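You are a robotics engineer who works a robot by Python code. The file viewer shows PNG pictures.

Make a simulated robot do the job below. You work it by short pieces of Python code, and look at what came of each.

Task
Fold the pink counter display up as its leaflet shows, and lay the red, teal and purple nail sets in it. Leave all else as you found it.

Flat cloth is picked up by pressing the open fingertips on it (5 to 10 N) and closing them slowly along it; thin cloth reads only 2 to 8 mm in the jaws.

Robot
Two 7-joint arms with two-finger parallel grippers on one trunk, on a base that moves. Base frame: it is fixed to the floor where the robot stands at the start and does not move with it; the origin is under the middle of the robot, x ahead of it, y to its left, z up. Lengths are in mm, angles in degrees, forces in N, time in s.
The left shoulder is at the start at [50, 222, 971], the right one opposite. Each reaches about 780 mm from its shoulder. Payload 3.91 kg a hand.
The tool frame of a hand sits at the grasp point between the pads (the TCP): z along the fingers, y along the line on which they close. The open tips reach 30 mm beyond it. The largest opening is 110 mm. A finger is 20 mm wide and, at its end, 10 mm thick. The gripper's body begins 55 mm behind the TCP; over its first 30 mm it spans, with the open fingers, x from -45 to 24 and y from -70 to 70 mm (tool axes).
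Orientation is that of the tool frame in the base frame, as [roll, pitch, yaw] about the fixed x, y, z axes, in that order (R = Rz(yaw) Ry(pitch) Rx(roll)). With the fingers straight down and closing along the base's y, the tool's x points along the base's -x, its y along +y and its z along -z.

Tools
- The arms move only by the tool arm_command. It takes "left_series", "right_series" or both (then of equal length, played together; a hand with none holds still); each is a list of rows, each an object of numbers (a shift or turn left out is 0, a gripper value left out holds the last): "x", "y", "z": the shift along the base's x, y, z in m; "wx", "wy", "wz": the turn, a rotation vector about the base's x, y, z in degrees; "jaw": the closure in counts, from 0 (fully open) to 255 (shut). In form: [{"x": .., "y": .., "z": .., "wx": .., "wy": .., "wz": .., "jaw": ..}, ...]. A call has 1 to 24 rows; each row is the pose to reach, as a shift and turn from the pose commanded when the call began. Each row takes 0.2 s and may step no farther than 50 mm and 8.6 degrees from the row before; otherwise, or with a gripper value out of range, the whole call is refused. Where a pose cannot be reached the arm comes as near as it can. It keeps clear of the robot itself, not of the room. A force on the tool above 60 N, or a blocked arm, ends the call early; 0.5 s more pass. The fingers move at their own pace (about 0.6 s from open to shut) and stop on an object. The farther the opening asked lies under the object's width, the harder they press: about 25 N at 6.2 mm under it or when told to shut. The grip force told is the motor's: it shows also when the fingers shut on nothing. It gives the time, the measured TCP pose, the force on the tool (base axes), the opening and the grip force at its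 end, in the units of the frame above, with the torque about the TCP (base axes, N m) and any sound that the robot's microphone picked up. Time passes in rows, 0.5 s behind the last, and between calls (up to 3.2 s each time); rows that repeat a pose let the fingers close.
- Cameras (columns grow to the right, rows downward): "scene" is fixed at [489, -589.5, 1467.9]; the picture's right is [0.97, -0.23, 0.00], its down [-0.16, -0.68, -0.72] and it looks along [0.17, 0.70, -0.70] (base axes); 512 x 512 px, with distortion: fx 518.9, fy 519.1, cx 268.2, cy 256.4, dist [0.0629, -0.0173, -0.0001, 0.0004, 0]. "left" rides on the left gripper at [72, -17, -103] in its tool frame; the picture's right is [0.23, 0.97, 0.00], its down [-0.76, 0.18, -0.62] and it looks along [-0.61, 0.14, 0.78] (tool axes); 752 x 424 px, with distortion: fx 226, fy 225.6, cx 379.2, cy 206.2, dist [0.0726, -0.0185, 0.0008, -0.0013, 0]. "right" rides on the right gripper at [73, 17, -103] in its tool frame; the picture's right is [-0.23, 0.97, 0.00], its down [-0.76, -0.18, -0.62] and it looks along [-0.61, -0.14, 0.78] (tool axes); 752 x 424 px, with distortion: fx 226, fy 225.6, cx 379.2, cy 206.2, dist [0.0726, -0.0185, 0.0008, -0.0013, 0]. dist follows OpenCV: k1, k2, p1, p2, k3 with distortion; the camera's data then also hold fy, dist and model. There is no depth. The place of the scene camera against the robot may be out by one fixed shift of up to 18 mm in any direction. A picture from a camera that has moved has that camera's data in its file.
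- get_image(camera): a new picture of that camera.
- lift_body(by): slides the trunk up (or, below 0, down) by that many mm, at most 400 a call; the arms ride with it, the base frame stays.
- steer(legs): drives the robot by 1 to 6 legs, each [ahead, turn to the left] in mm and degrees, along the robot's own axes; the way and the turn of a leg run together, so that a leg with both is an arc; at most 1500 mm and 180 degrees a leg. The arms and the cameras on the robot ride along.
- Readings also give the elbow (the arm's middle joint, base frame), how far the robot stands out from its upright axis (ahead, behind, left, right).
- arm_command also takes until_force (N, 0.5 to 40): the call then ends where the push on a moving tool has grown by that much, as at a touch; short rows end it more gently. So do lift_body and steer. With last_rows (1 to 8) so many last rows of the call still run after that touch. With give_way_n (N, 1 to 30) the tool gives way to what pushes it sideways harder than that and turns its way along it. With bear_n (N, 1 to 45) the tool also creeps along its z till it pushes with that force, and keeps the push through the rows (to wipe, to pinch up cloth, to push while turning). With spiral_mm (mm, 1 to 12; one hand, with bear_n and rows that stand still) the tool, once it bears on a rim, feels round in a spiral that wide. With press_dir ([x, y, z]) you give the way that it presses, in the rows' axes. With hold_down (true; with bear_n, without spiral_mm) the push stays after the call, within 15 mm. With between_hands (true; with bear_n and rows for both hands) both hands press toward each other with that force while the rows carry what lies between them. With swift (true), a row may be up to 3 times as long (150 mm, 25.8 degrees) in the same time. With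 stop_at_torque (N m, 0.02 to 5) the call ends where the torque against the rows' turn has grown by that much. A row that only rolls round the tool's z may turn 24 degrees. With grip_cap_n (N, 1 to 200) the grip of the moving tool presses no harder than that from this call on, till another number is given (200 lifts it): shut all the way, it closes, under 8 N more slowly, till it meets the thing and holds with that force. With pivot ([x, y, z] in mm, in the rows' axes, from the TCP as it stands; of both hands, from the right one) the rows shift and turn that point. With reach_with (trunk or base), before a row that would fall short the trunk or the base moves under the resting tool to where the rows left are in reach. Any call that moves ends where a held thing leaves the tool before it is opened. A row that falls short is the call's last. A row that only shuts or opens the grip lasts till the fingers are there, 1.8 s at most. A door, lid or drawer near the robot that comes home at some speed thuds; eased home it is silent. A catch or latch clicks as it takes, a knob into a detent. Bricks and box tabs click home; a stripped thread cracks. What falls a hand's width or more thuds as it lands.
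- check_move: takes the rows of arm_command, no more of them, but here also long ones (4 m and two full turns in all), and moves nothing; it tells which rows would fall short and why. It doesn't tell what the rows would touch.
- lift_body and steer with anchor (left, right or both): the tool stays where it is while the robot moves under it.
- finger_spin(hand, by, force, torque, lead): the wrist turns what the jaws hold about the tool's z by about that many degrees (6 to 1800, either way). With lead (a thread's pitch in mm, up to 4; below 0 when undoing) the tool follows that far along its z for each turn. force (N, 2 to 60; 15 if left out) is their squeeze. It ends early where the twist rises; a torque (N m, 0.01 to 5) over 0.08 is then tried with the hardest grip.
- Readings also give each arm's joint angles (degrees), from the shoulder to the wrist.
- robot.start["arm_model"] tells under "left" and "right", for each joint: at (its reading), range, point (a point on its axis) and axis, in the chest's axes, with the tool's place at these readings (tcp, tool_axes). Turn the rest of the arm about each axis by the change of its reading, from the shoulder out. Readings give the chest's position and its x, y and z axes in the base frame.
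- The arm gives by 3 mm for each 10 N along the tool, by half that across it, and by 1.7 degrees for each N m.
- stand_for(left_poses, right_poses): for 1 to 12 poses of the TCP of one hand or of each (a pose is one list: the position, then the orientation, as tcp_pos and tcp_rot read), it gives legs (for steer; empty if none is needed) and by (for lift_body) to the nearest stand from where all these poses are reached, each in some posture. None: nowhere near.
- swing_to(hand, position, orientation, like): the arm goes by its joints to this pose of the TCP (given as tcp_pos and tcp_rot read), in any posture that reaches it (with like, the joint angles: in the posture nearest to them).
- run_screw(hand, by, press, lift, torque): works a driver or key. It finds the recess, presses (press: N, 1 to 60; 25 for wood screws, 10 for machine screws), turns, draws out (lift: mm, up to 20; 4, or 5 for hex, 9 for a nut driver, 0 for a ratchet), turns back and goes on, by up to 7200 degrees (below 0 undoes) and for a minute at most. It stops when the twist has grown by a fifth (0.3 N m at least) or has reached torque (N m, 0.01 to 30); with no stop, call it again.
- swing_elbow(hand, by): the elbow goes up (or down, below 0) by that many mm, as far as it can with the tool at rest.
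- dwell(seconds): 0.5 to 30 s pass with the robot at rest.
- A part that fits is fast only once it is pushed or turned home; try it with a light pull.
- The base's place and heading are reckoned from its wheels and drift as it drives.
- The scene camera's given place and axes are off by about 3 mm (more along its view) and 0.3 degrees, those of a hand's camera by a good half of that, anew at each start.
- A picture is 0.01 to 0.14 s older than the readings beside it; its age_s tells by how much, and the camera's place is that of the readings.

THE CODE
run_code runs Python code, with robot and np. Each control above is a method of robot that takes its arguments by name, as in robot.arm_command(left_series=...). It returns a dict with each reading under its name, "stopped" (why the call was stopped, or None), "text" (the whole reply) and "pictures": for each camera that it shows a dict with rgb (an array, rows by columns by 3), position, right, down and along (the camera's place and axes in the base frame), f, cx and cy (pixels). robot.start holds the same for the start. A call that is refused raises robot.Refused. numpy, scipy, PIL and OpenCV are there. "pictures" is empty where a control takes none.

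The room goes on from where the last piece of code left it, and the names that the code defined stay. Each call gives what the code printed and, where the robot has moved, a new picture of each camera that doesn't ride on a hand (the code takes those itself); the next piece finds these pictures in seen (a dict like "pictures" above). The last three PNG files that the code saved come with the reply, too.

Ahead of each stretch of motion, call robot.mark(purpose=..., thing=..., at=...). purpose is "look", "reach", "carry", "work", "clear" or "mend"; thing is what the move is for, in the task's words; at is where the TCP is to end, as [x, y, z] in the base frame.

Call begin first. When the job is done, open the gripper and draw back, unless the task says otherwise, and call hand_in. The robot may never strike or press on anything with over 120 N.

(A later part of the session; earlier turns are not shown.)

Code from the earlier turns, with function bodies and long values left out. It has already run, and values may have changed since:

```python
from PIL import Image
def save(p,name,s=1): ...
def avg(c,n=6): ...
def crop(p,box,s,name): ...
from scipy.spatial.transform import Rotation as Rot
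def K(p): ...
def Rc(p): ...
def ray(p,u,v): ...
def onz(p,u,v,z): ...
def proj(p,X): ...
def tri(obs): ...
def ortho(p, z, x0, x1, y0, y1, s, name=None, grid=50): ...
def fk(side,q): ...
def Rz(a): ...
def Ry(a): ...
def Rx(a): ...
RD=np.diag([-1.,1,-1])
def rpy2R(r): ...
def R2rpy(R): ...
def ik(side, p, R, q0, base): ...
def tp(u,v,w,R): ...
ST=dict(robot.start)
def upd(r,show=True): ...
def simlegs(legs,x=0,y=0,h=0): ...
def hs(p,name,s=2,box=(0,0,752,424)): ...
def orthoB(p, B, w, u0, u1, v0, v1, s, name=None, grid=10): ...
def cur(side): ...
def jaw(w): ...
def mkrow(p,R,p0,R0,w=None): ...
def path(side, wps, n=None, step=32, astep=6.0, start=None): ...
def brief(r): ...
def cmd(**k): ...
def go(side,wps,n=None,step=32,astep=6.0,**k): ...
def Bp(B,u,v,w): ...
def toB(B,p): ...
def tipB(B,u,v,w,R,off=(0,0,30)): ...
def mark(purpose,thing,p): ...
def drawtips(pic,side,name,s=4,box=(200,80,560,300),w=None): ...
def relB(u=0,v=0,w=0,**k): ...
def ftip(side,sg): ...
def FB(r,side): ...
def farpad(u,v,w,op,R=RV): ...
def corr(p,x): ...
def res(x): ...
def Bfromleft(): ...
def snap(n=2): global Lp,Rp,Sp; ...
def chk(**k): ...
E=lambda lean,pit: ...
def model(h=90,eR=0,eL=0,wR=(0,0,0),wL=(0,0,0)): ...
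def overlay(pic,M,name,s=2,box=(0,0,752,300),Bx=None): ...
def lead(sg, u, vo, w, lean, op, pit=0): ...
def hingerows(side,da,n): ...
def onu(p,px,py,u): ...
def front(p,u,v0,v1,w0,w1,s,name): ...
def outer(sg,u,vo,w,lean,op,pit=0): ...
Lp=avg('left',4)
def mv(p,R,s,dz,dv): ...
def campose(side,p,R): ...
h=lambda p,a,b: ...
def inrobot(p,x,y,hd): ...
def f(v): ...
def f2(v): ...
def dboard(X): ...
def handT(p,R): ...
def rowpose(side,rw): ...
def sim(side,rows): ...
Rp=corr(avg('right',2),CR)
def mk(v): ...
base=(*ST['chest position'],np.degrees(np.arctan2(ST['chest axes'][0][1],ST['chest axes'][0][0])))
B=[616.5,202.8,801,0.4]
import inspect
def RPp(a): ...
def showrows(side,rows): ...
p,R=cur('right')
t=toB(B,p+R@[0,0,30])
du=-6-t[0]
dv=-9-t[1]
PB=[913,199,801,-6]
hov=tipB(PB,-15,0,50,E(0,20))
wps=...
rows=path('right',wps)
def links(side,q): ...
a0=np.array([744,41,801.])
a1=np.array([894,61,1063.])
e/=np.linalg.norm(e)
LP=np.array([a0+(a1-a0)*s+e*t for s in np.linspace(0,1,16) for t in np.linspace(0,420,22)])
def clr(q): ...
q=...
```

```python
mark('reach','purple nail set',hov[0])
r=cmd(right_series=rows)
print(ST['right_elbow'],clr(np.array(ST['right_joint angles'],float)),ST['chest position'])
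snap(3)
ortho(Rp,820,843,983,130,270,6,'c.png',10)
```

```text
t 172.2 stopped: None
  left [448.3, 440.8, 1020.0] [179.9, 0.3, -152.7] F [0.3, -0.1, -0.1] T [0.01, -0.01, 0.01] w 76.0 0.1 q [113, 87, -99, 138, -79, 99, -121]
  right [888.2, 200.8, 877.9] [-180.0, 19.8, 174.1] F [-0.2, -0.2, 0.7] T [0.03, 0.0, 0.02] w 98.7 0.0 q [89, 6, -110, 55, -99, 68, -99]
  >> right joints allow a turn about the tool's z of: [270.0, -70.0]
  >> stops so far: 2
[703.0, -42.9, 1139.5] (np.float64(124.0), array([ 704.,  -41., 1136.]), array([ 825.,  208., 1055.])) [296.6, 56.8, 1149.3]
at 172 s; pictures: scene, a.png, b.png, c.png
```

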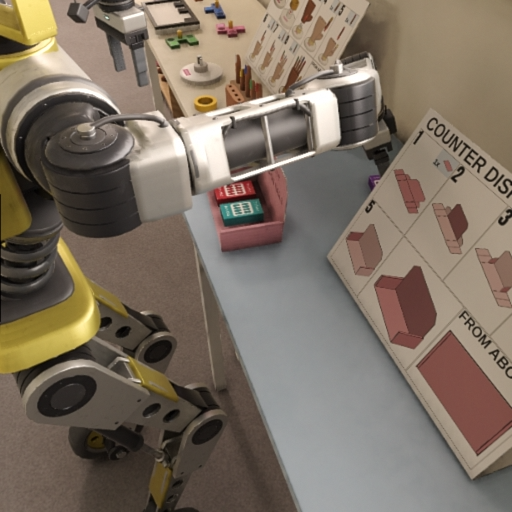

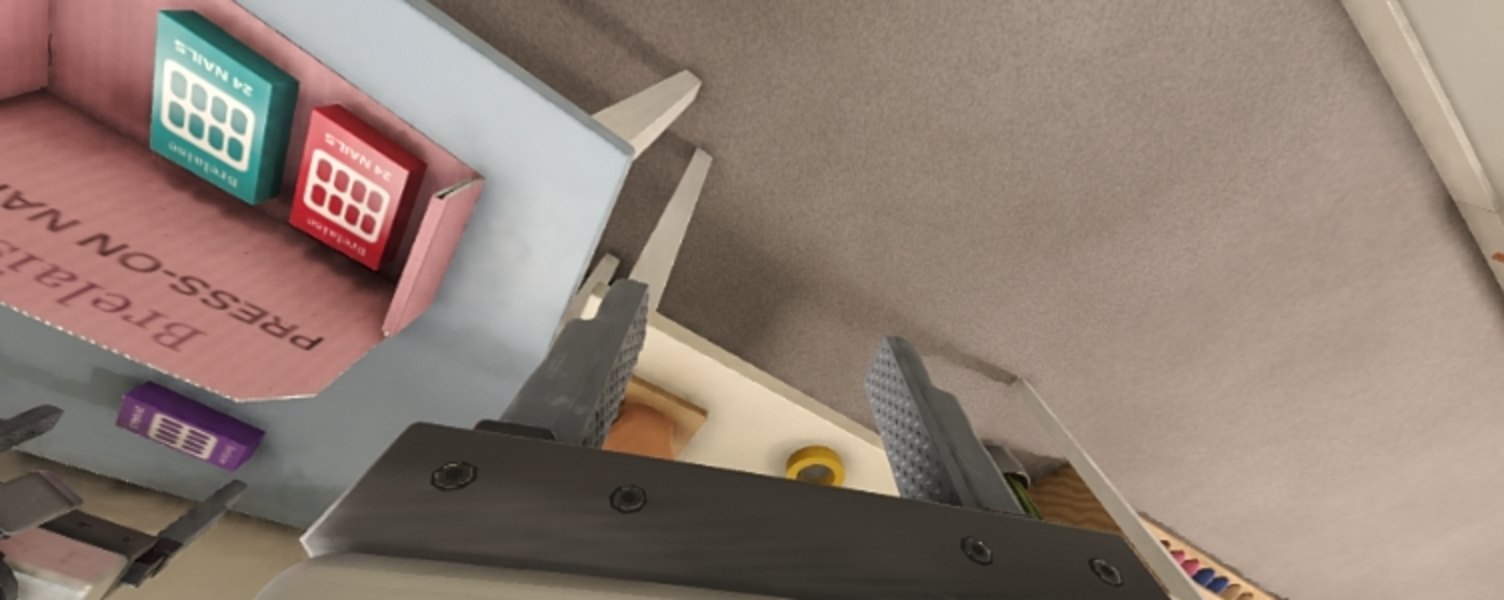

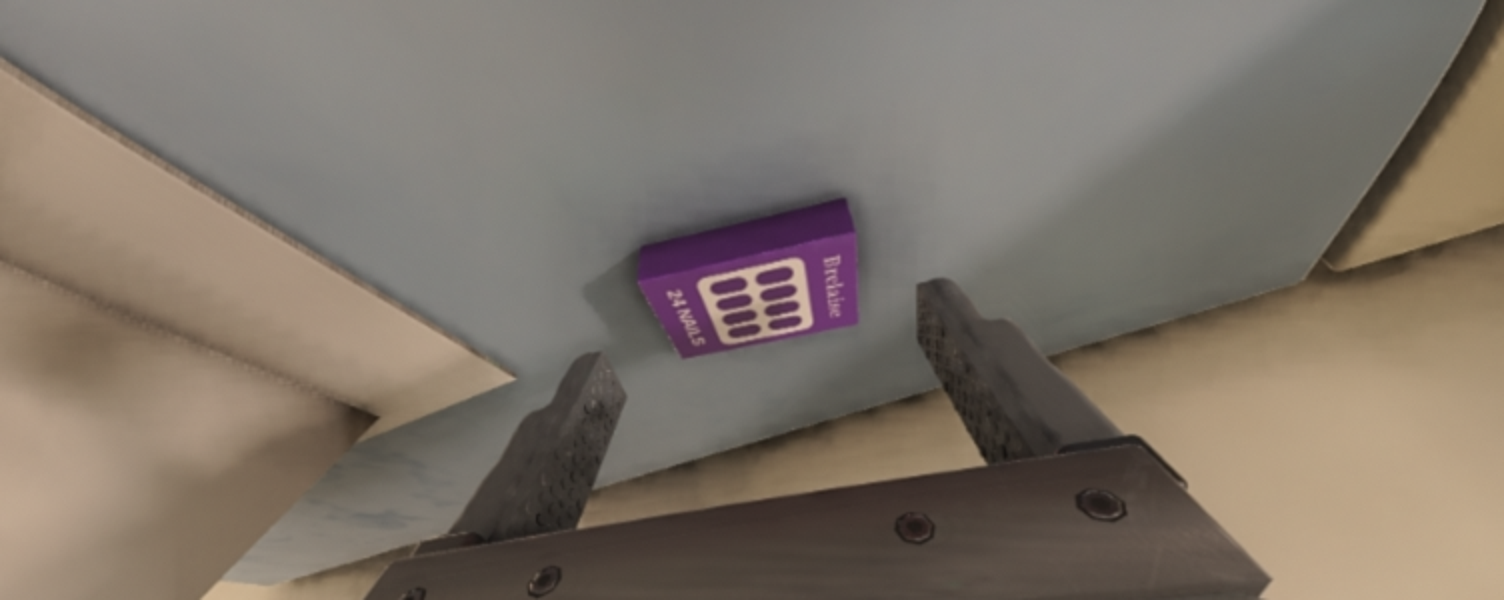

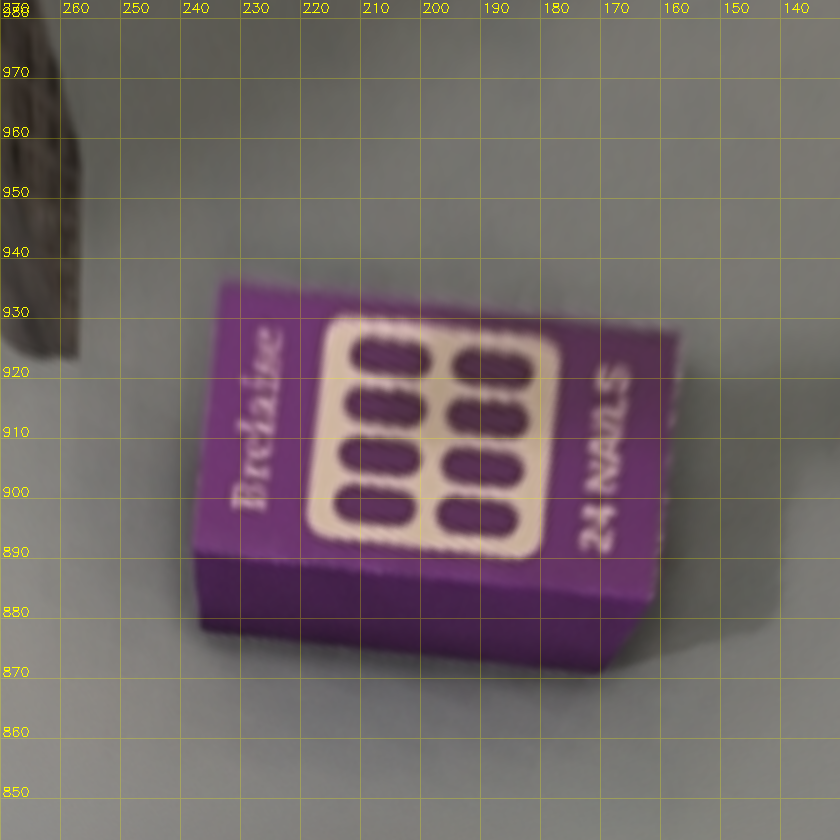

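```python
PB=[910,197.3,801,-6]
g=tipB(PB,1.5,0,9,E(0,20))
rows=path('right',[g],n=4); chk(right_series=rows)
mark('reach','purple nail set',g[0])
r=cmd(right_series=rows)
if not r['stopped'] and np.linalg.norm(r['right_force'])<3:
    r=cmd(right_series=[dict(jaw=jaw(68))],grip_cap_n=15)
p,R=cur('right'); print(toB(PB,p+R@[0,0,30]))
snap(3)
orthoB(Rp,PB,19,-60,60,-70,70,6,'c.png')
```

```text
t 173.4 stopped: None
  left [448.3, 440.9, 1019.9] [179.9, 0.3, -152.7] F [0.4, -0.4, -0.8] T [0.02, 0.03, -0.03] w 76.0 0.1 q [113, 87, -99, 138, -79, 99, -121]
  right [900.2, 198.2, 839.9] [-179.8, 20.2, 174.1] F [-0.4, 0.3, 0.1] T [-0.02, 0.0, 0.01] w 98.7 0.1 q [84, 3, -112, 47, -100, 64, -102]
  >> right joints allow a turn about the tool's z of: [280.0, -70.0]
  >> stops so far: 2
t 174.5 stopped: None
  left [448.3, 440.9, 1019.9] [179.9, 0.3, -152.7] F [0.3, -0.2, 0.5] T [0.01, -0.03, -0.02] w 76.0 0.0 q [113, 87, -99, 138, -79, 99, -121]
  right [900.1, 198.2, 839.6] [-179.8, 20.2, 174.1] F [-0.3, 0.1, -0.3] T [0.0, 0.01, -0.01] w 76.3 13.1 q [84, 3, -112, 47, -100, 64, -102]
  >> left_mean force: [-0.09, 0.06, 0.08]
  >> right_mean force: [-0.09, -0.11, 0.18]
  >> right joints allow a turn about the tool's z of: [280.0, -70.0]
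  >> stops so far: 2
[ 0.41920747 -0.22640181 10.44538085]
at 175 s; pictures: scene, a.png, b.png, c.png
```

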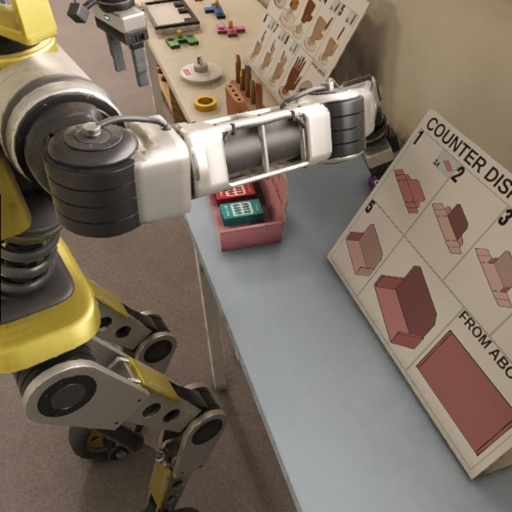

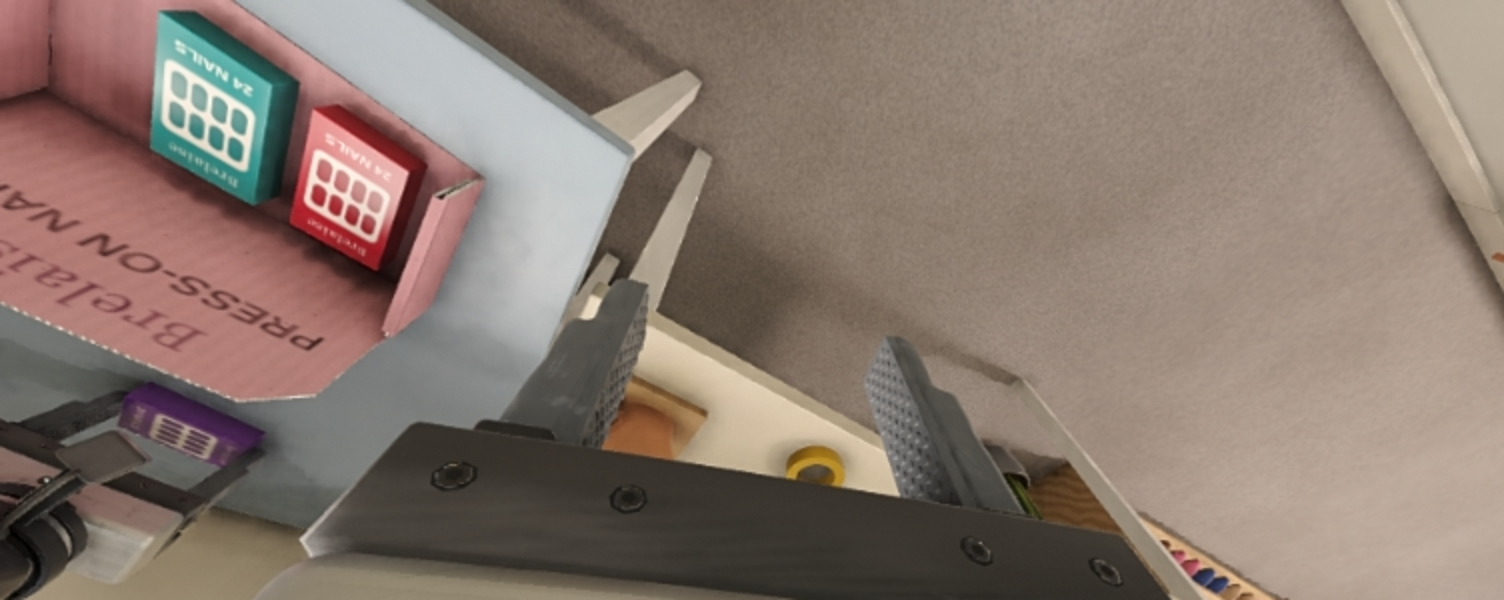

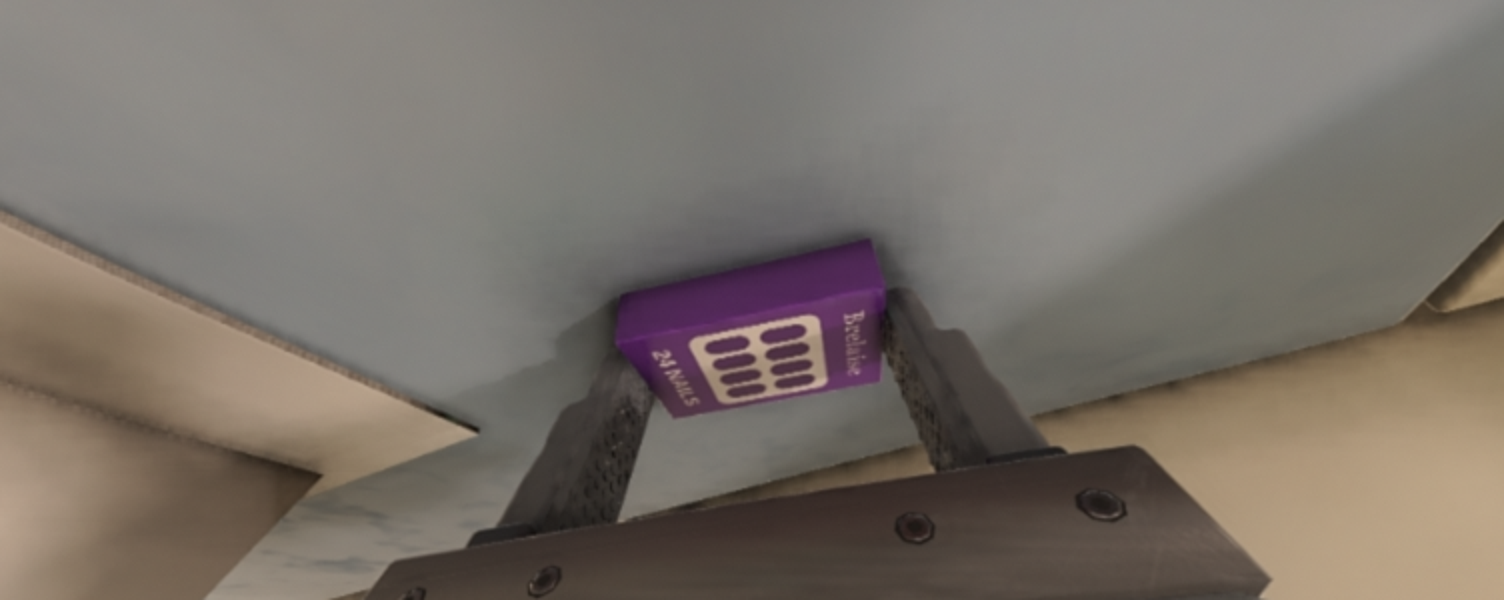

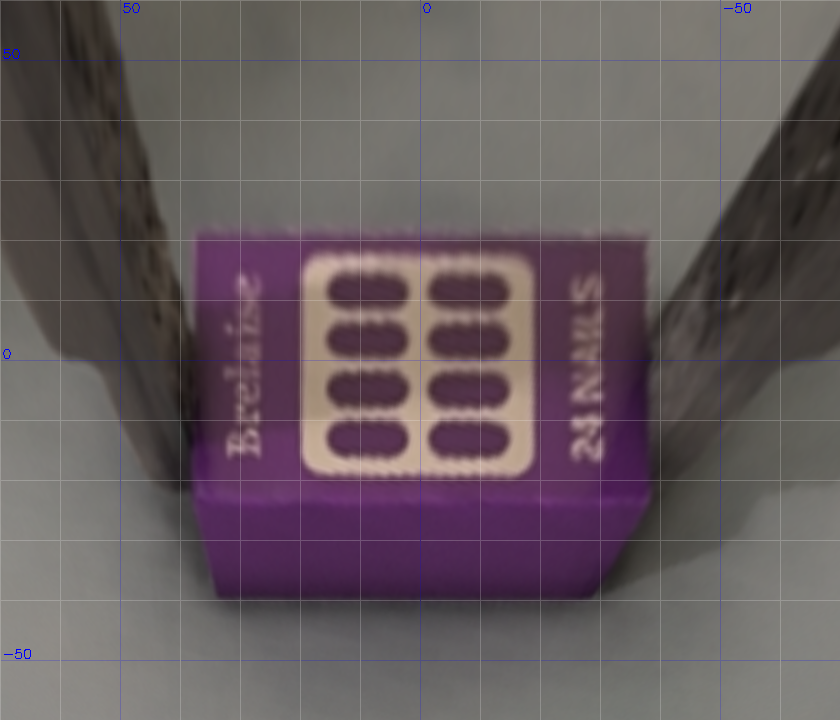

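```python
p,R=cur('right')
for (u,v) in ((1138,447),(395,560),(1271,579)):
    o,d=ray(Rp,u/2,v/2); o=R.T@(o-p); d=R.T@d
    print([ (o+d*(z-o[2])/d[2]).round(1) for z in (-55,-60)], (o+d*(24-o[0])/d[0]).round(1))
# header top edge, triangulated from left cam and scene cam / by height
for (u,v) in ((315,396),(240,401),(385,335),(0,303)):
    print([toB(B,onz(Lp,u/2,v/2,801+w)).round(1) for w in (47,95,125)])
```

```text
[array([ 20.6,  56. , -55. ]), array([ 26.4,  51.6, -60. ])] [ 24.   53.4 -57.9]
[array([ 21.9, -56.7, -55. ]), array([ 27.5, -48.9, -60. ])] [ 24.  -53.7 -56.9]
[array([-17.5,  85.2, -55. ]), array([ -7.6,  77.6, -60. ])] [ 24.   53.4 -76. ]
[array([141.2,  78.7,  47. ]), array([77.7, 98.4, 95. ]), array([ 38.1, 110.7, 125. ])]
[array([179. ,  40.8,  47. ]), array([109. ,  67.1,  95. ]), array([ 65.2,  83.5, 125. ])]
[array([ 55.5, 102.1,  47. ]), array([  7. , 117.7,  95. ]), array([-23.3, 127.5, 125. ])]
[array([180.6, -80.2,  47. ]), array([110.3, -32.8,  95. ]), array([ 66.3,  -3.1, 125. ])]
at 175 s; pictures: none, as the robot has not moved
```

```python
p,R=cur('right'); yaw=Rot.from_matrix(R).as_euler('xyz',degrees=True)[2]-180
R0=Rz(-yaw)@R   # grasp attitude with zero yaw
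wps=[tipB(B,*a,Rz(y)@R0) for a,y in (((283,-8,50),-9),((200,-18,135),-32),((110,-33,163),-58),((22,-52,161),-82),((-8,-62,120),-90),((-7,-63,66),-90))]
rows=path('right',wps); showrows('right',rows); chk(right_series=rows)
mark('carry','purple nail set',tipB(B,-6,-63.5,11.3,Rz(-90)@R0)[0])
r=cmd(right_series=rows)
p,R=cur('right'); t=toB(B,p+R@[0,0,30]); print(t)
snap(3)
orthoB(Rp,B,2,-80,80,-120,100,5,'c.png')
```

```text
[898. 198. 852.] tipB [291.4  -7.8  23.1] rpy [-180.   20.  174.] w None
[891. 198. 876.] tipB [284.4  -7.9  46.5] rpy [-180.   20.  172.] w None
[877. 198. 902.] tipB [270.2  -9.   72.4] rpy [-180.   20.  168.] w None
[856. 196. 927.] tipB [249.2 -11.5  97.4] rpy [-180.   20.  162.] w None
[833. 194. 948.] tipB [225.3 -14.6 118.8] rpy [-180.   20.  156.] w None
[810. 192. 963.] tipB [202.5 -17.7 133.8] rpy [-180.   20.  149.] w None
[791. 190. 972.] tipB [182.3 -20.6 143.3] rpy [-180.   20.  143.] w None
[772. 187. 981.] tipB [162.5 -23.7 151.8] rpy [-180.   20.  138.] w None
[753. 184. 987.] tipB [142.7 -27.1 158.3] rpy [-180.   20.  132.] w None
[733. 181. 991.] tipB [122.8 -30.7 162.3] rpy [-180.   20.  126.] w None
[714. 178. 992.] tipB [102.2 -34.4 163. ] rpy [-180.   20.  120.] w None
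[693. 174. 992.] tipB [ 80.8 -38.6 162.8] rpy [-180.   20.  114.] w None
[673. 170. 992.] tipB [ 59.  -43.1 162.4] rpy [-180.   20.  108.] w None
[652. 165. 991.] tipB [ 37.8 -48.  161.8] rpy [-180.   20.  103.] w None
[633. 160. 989.] tipB [ 17.5 -53.3 159.6] rpy [-180.   20.   97.] w None
[612. 153. 963.] tipB [ -4.4 -60.4 133.7] rpy [-180.   20.   91.] w None
[609. 151. 933.] tipB [ -8.  -62.5 104.1] rpy [-180.   20.   90.] w None
[609. 150. 908.] tipB [ -7.5 -62.9  79.3] rpy [-180.   20.   90.] w None
[610. 150. 895.] tipB [ -7. -63.  66.] rpy [-180.   20.   90.] w None
t 178.7 stopped: None
  left [448.2, 440.9, 1019.9] [179.9, 0.3, -152.7] F [0.1, -0.2, 0.0] T [0.0, 0.02, 0.02] w 76.0 0.0 q [113, 87, -99, 138, -78, 99, -121]
  right [609.9, 150.9, 893.6] [-179.9, 19.9, 90.2] F [0.4, 0.3, -0.9] T [-0.02, 0.02, 0.01] w 76.1 15.3 q [98, 4, -112, 101, -78, 86, 22]
  >> right joints allow a turn about the tool's z of: [170.0, -190.0]
  >> stops so far: 2
[ -7.05017044 -62.06378489  64.39139915]
at 179 s; pictures: scene, a.png, b.png, c.png
```

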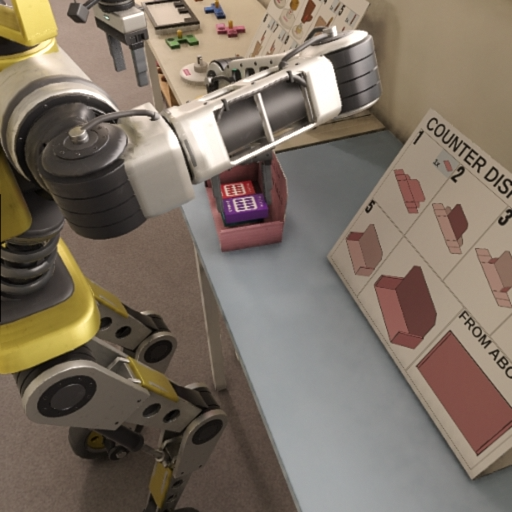

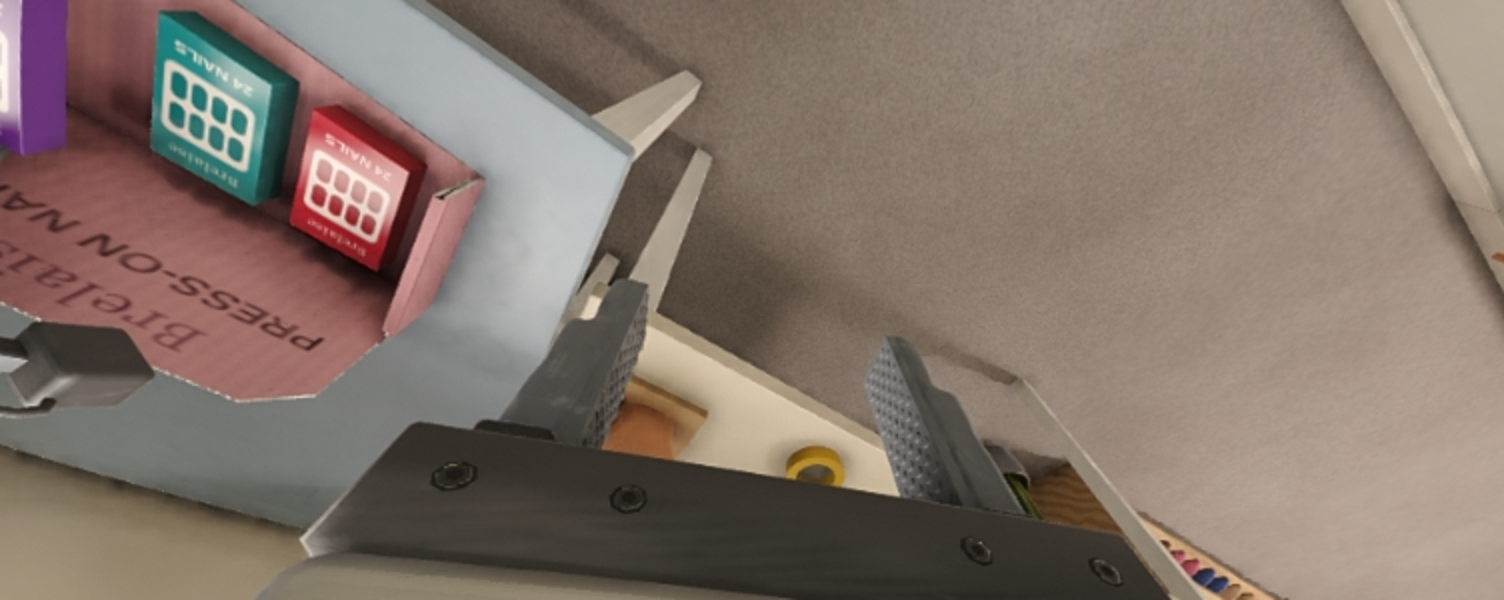

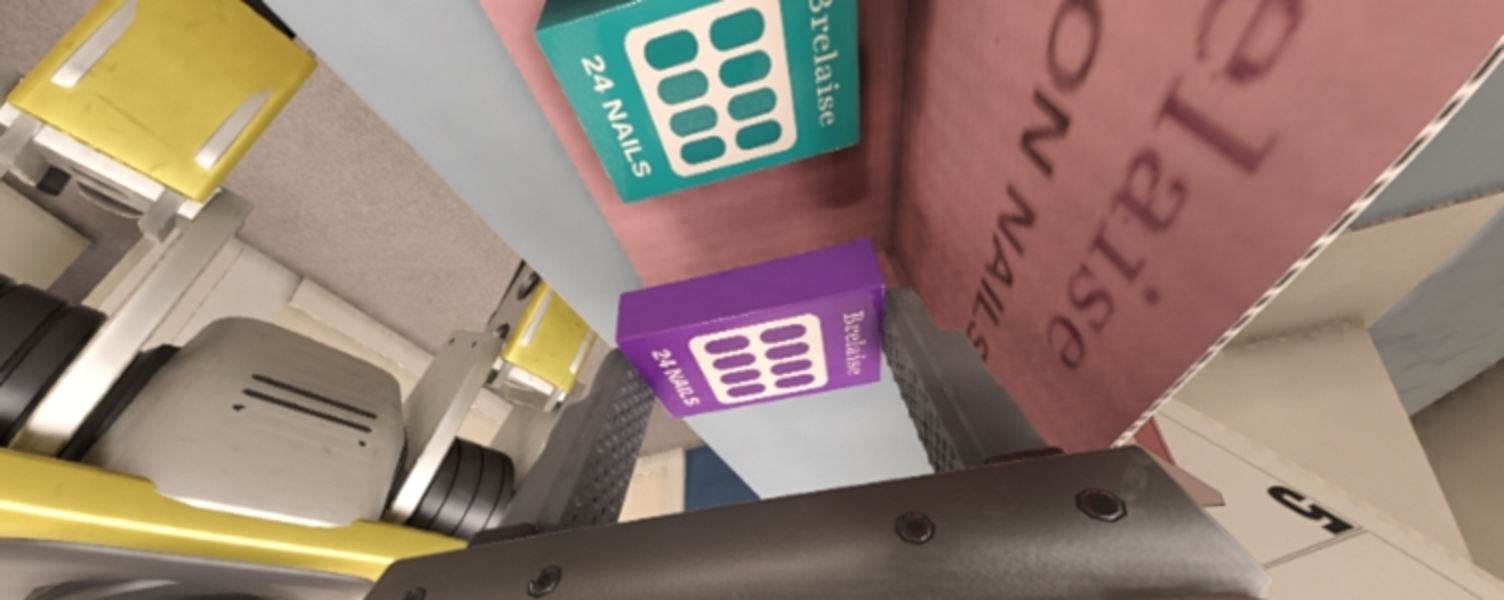

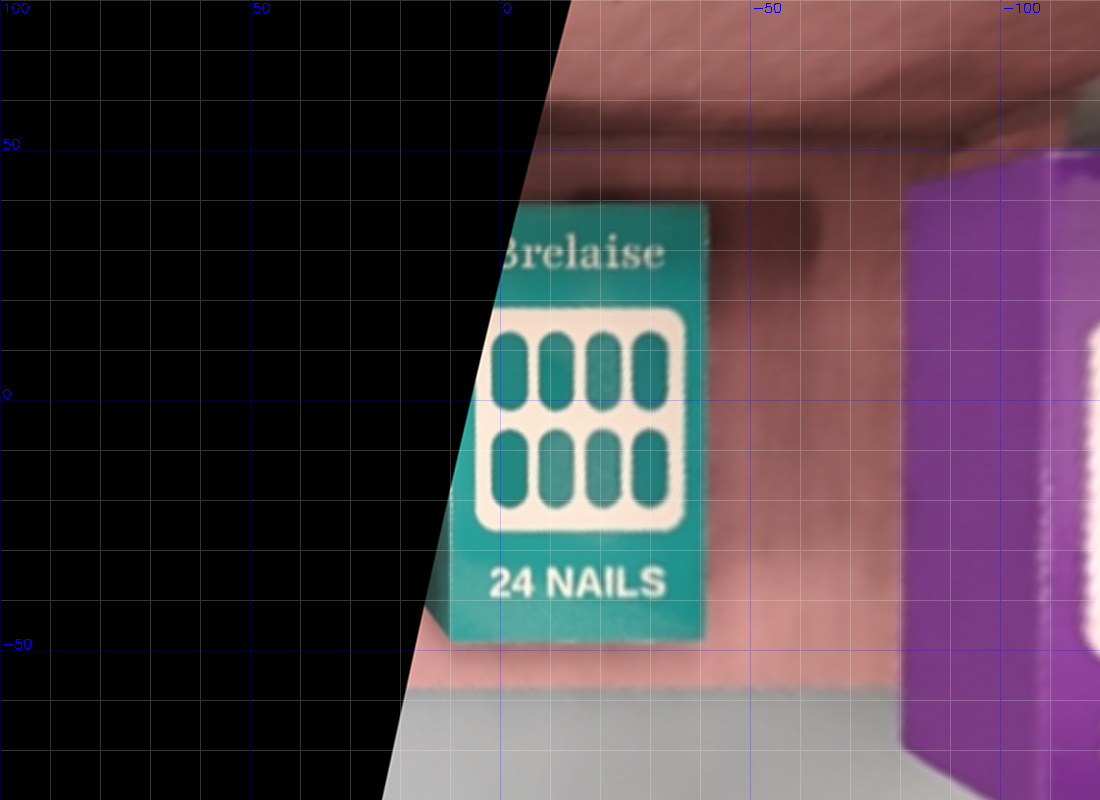

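```python
p,R=cur('right'); t=toB(B,p+R@[0,0,30])
du=-5.5-t[0]; dv=-64-t[1]
rows=[relB(du*a,dv*a,w-t[2]) for a,w in ((.3,55),(.7,40),(1,26),(1,17),(1,13),(1,11.3),(1,10.3))]
r=cmd(right_series=rows,until_force=2.5)
print(ftip('right',1),ftip('right',-1))
if ftip('right',1)[2]<14:
    mark('clear','purple nail set',Bp(B,-15,-40,110))
    r=cmd(right_series=[dict(jaw=jaw(82.5))])
    print(ftip('right',1),ftip('right',-1))
snap(3)
orthoB(Rp,B,21,-80,80,-120,100,5,'c.png')
```

```text
t 181.5 stopped: None
  left [448.2, 440.9, 1020.0] [179.9, 0.3, -152.7] F [0.6, 0.4, 0.4] T [0.0, 0.0, 0.02] w 76.0 0.1 q [113, 87, -99, 138, -78, 99, -121]
  right [613.6, 148.5, 842.3] [-180.0, 20.1, 90.2] F [0.8, 0.1, 2.1] T [-0.04, 0.09, -0.01] w 76.1 14.7 q [92, 3, -117, 97, -83, 82, 21]
  >> right joints allow a turn about the tool's z of: [150.0, -190.0]
  >> stops so far: 2
[ 34.7 -64.7  13.1] [-41.4 -64.5  13.1]
t 182.5 stopped: None
  left [448.3, 440.9, 1019.9] [179.9, 0.3, -152.7] F [-0.6, 0.2, -0.6] T [0.0, 0.02, 0.01] w 76.0 0.1 q [113, 87, -99, 138, -78, 99, -121]
  right [613.5, 148.5, 842.3] [179.9, 20.0, 90.3] F [-0.4, 0.6, 0.2] T [-0.03, -0.03, 0.01] w 82.0 0.0 q [92, 3, -117, 97, -83, 82, 21]
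  >> left_mean force: [-0.23, 0.05, 0.16]
  >> right_mean force: [0.26, 0.02, 0.76]
  >> right joints allow a turn about the tool's z of: [150.0, -190.0]
  >> stops so far: 2
[ 37.7 -64.6  13.2] [-44.3 -64.5  13. ]
at 183 s; pictures: scene, a.png, b.png, c.png
```

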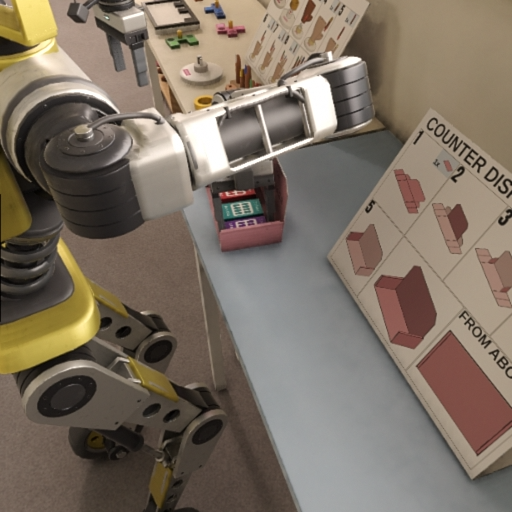

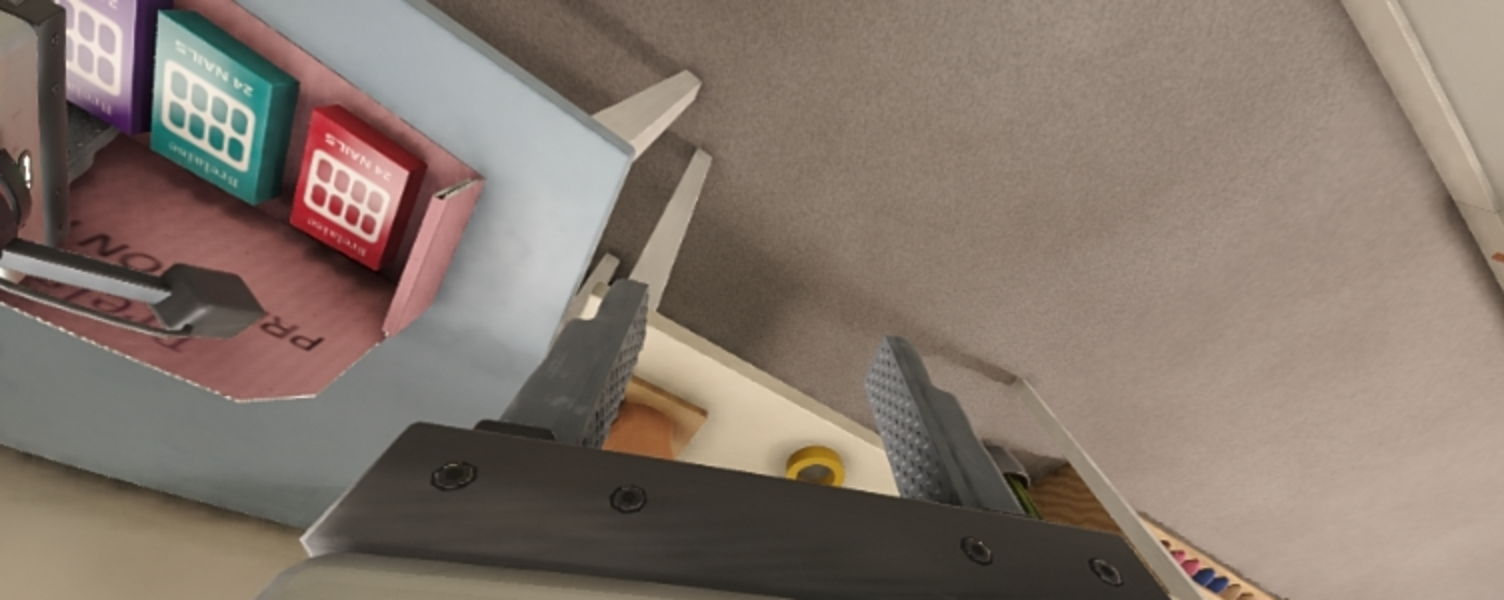

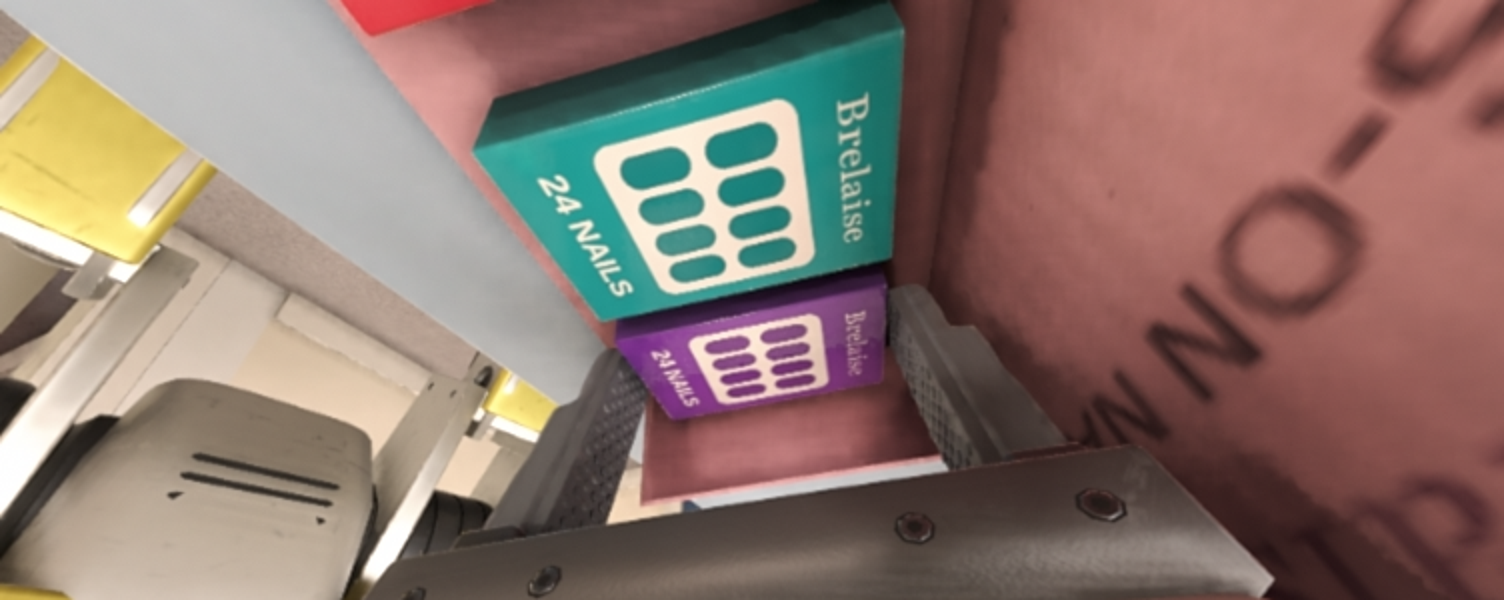

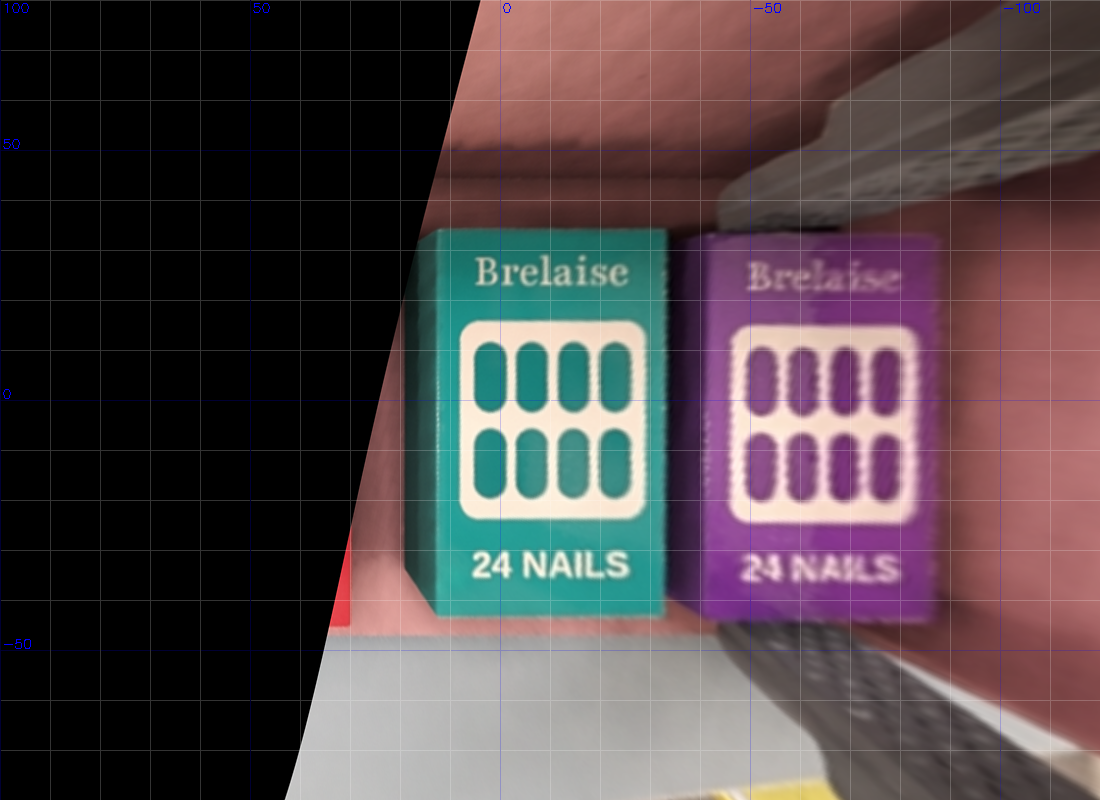

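```python
p,R=cur('right'); Rb=Rz(-B[3])@R
wps=[(*tipB(B,-4.5,-63,42,Rb),82.5),(*tipB(B,-22,-62,100,Rb),88),(*tipB(B,-62,-62,165,Rb),100)]
rows=path('right',wps); showrows('right',rows); chk(right_series=rows)
mark('clear','purple nail set',wps[-1][0])
r=cmd(right_series=rows)
snap(4)
hs(Rp,'b.png',2)
crop(Sp,(170,110,340,280),6,'c.png')
```

```text
[613. 149. 853.] tipB [ -3.5 -63.9  23.6] rpy [180.  20.  90.] w 82.1
[612. 150. 873.] tipB [ -4.7 -62.9  44.1] rpy [180.  20.  90.] w 82.6
[607. 151. 899.] tipB [-10.2 -62.4  69.4] rpy [180.  20.  90.] w 84.4
[597. 151. 923.] tipB [-19.5 -62.   94. ] rpy [180.  20.  90.] w 87.2
[587. 151. 946.] tipB [-30.  -61.9 117.2] rpy [180.  20.  90.] w 90.4
[574. 151. 969.] tipB [-43.1 -61.9 139.5] rpy [180.  20.  90.] w 94.4
[561. 151. 986.] tipB [-55.4 -61.9 156.7] rpy [180.  20.  90.] w 98.0
[555. 151. 994.] tipB [-62. -62. 165.] rpy [180.  20.  90.] w 100.0
t 184.6 stopped: None
  left [448.3, 440.8, 1019.9] [179.9, 0.3, -152.7] F [1.4, 0.4, 0.7] T [-0.02, 0.01, 0.02] w 76.0 0.0 q [113, 87, -99, 138, -78, 99, -121]
  right [553.5, 150.3, 993.9] [179.9, 19.8, 90.3] F [0.4, -0.3, -0.8] T [0.0, -0.02, -0.02] w 98.1 0.1 q [108, 3, -100, 108, -65, 93, 31]
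  >> right joints allow a turn about the tool's z of: [180.0, -210.0]
  >> stops so far: 2
at 185 s; pictures: scene, a.png, b.png, c.png
```

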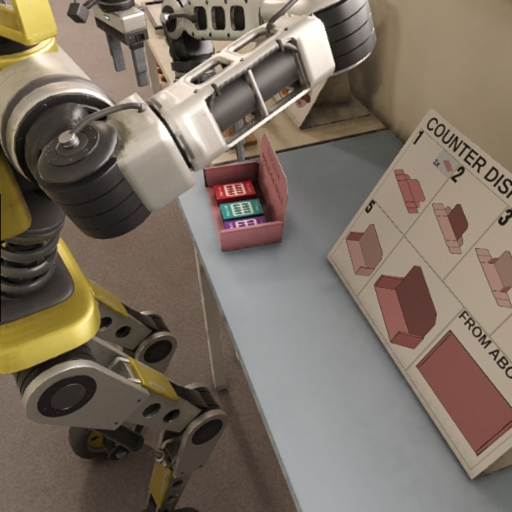

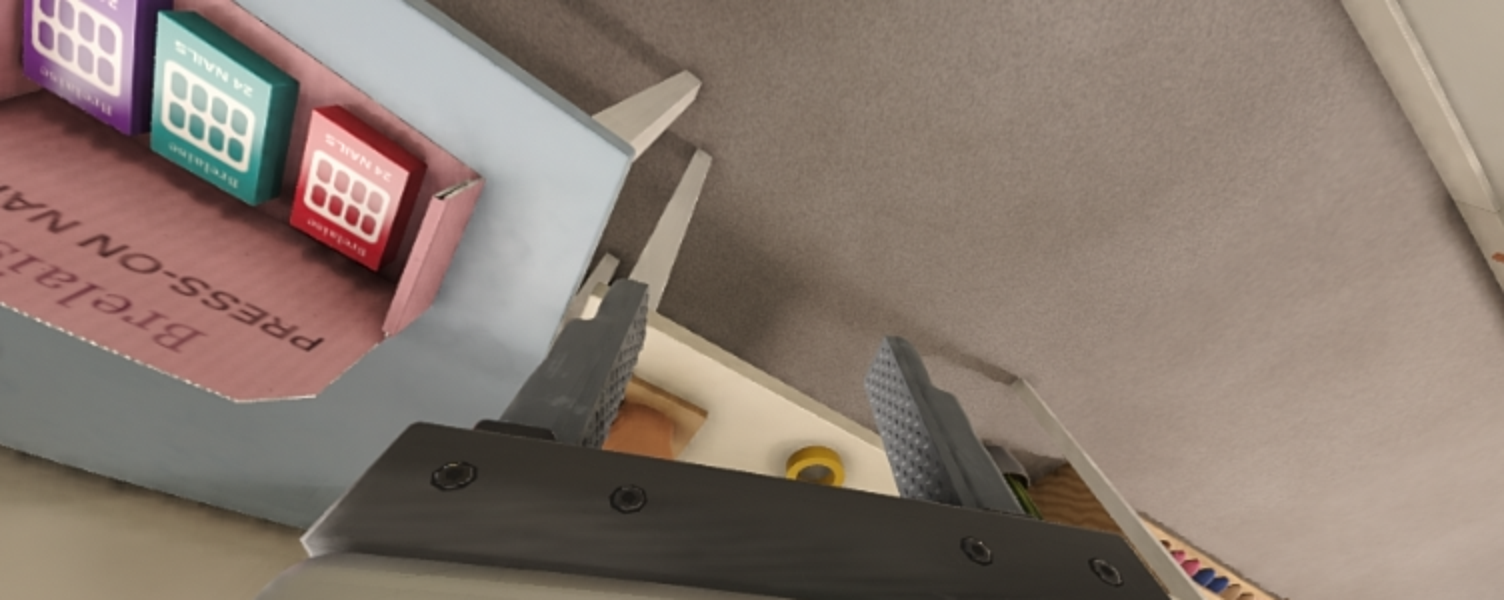

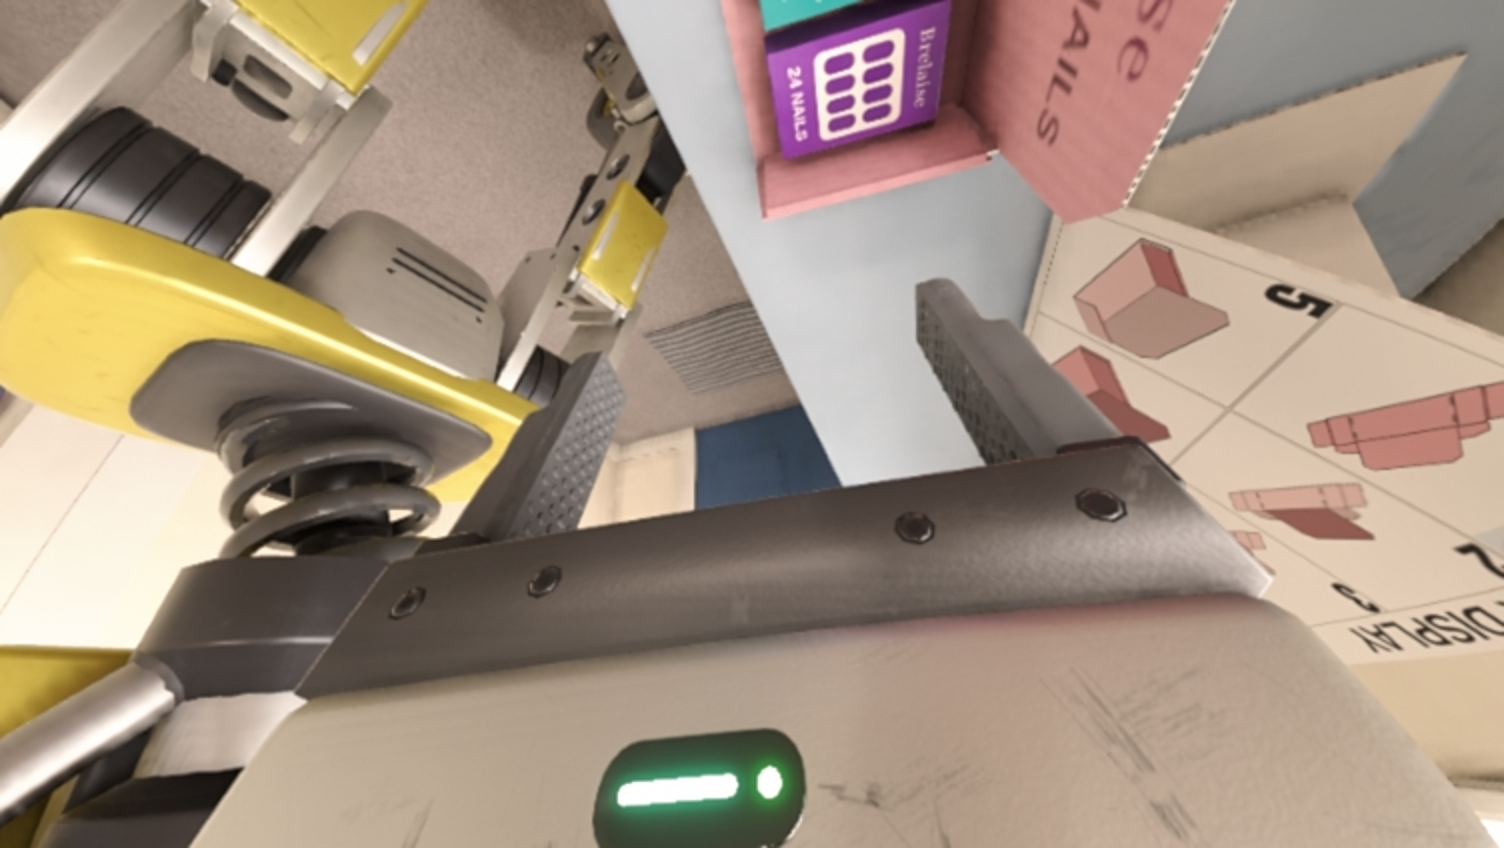

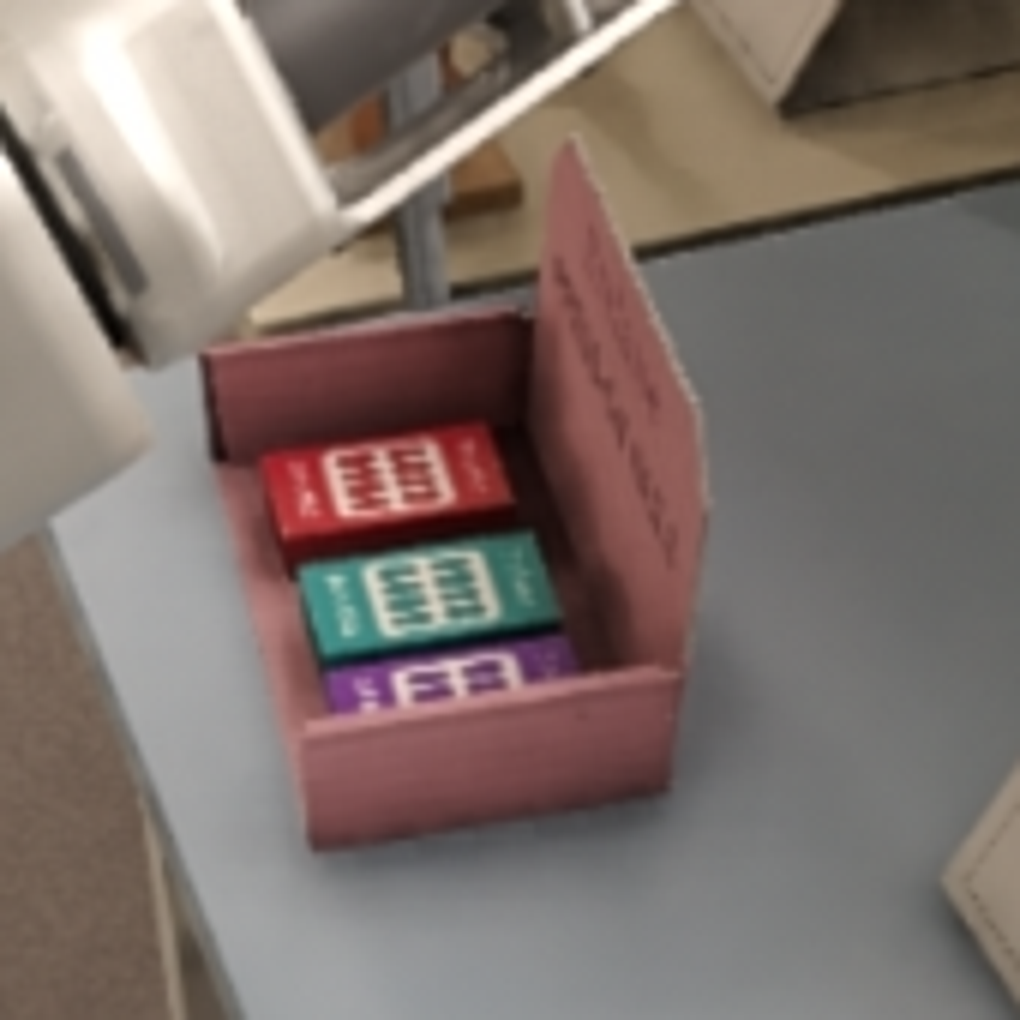

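```python
s0=robot.start['pictures']['scene']['rgb']; s1=Sp['rgb']
d=np.clip(np.abs(s0.astype(int)-s1.astype(int))*3,0,255).astype(np.uint8)
Image.fromarray(np.hstack([s0,s1,d])).save('c.png')
```

```text
at 185 s; pictures: c.png
```

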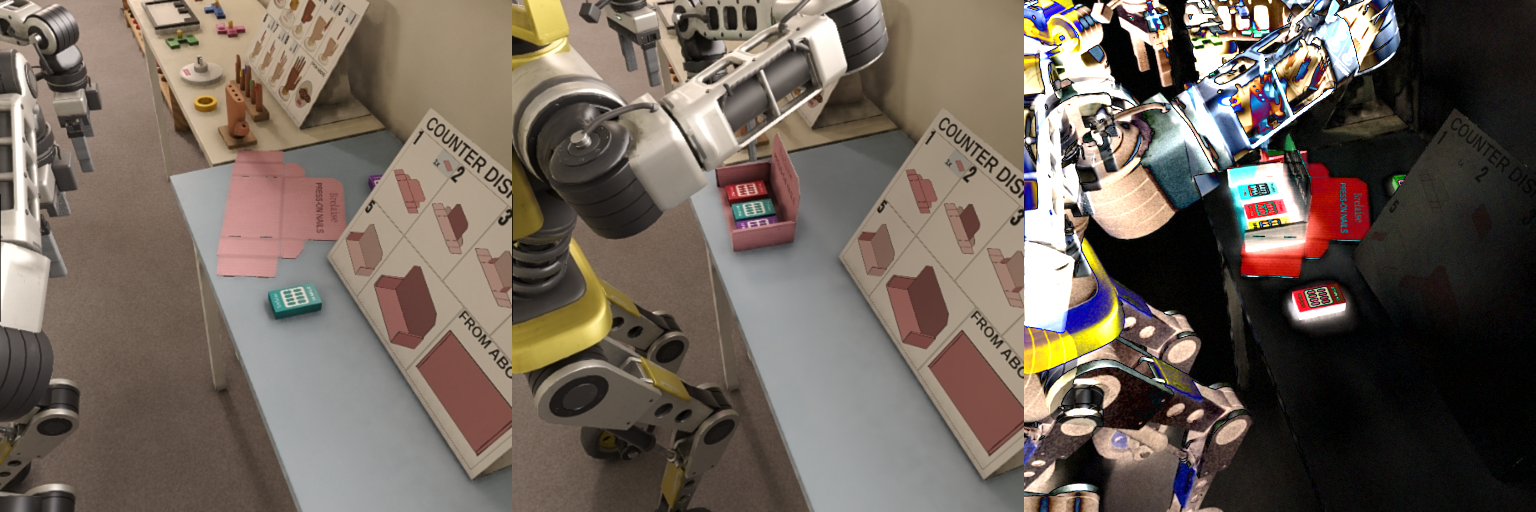

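Request:
hand_in()

```text
Handed in.
```

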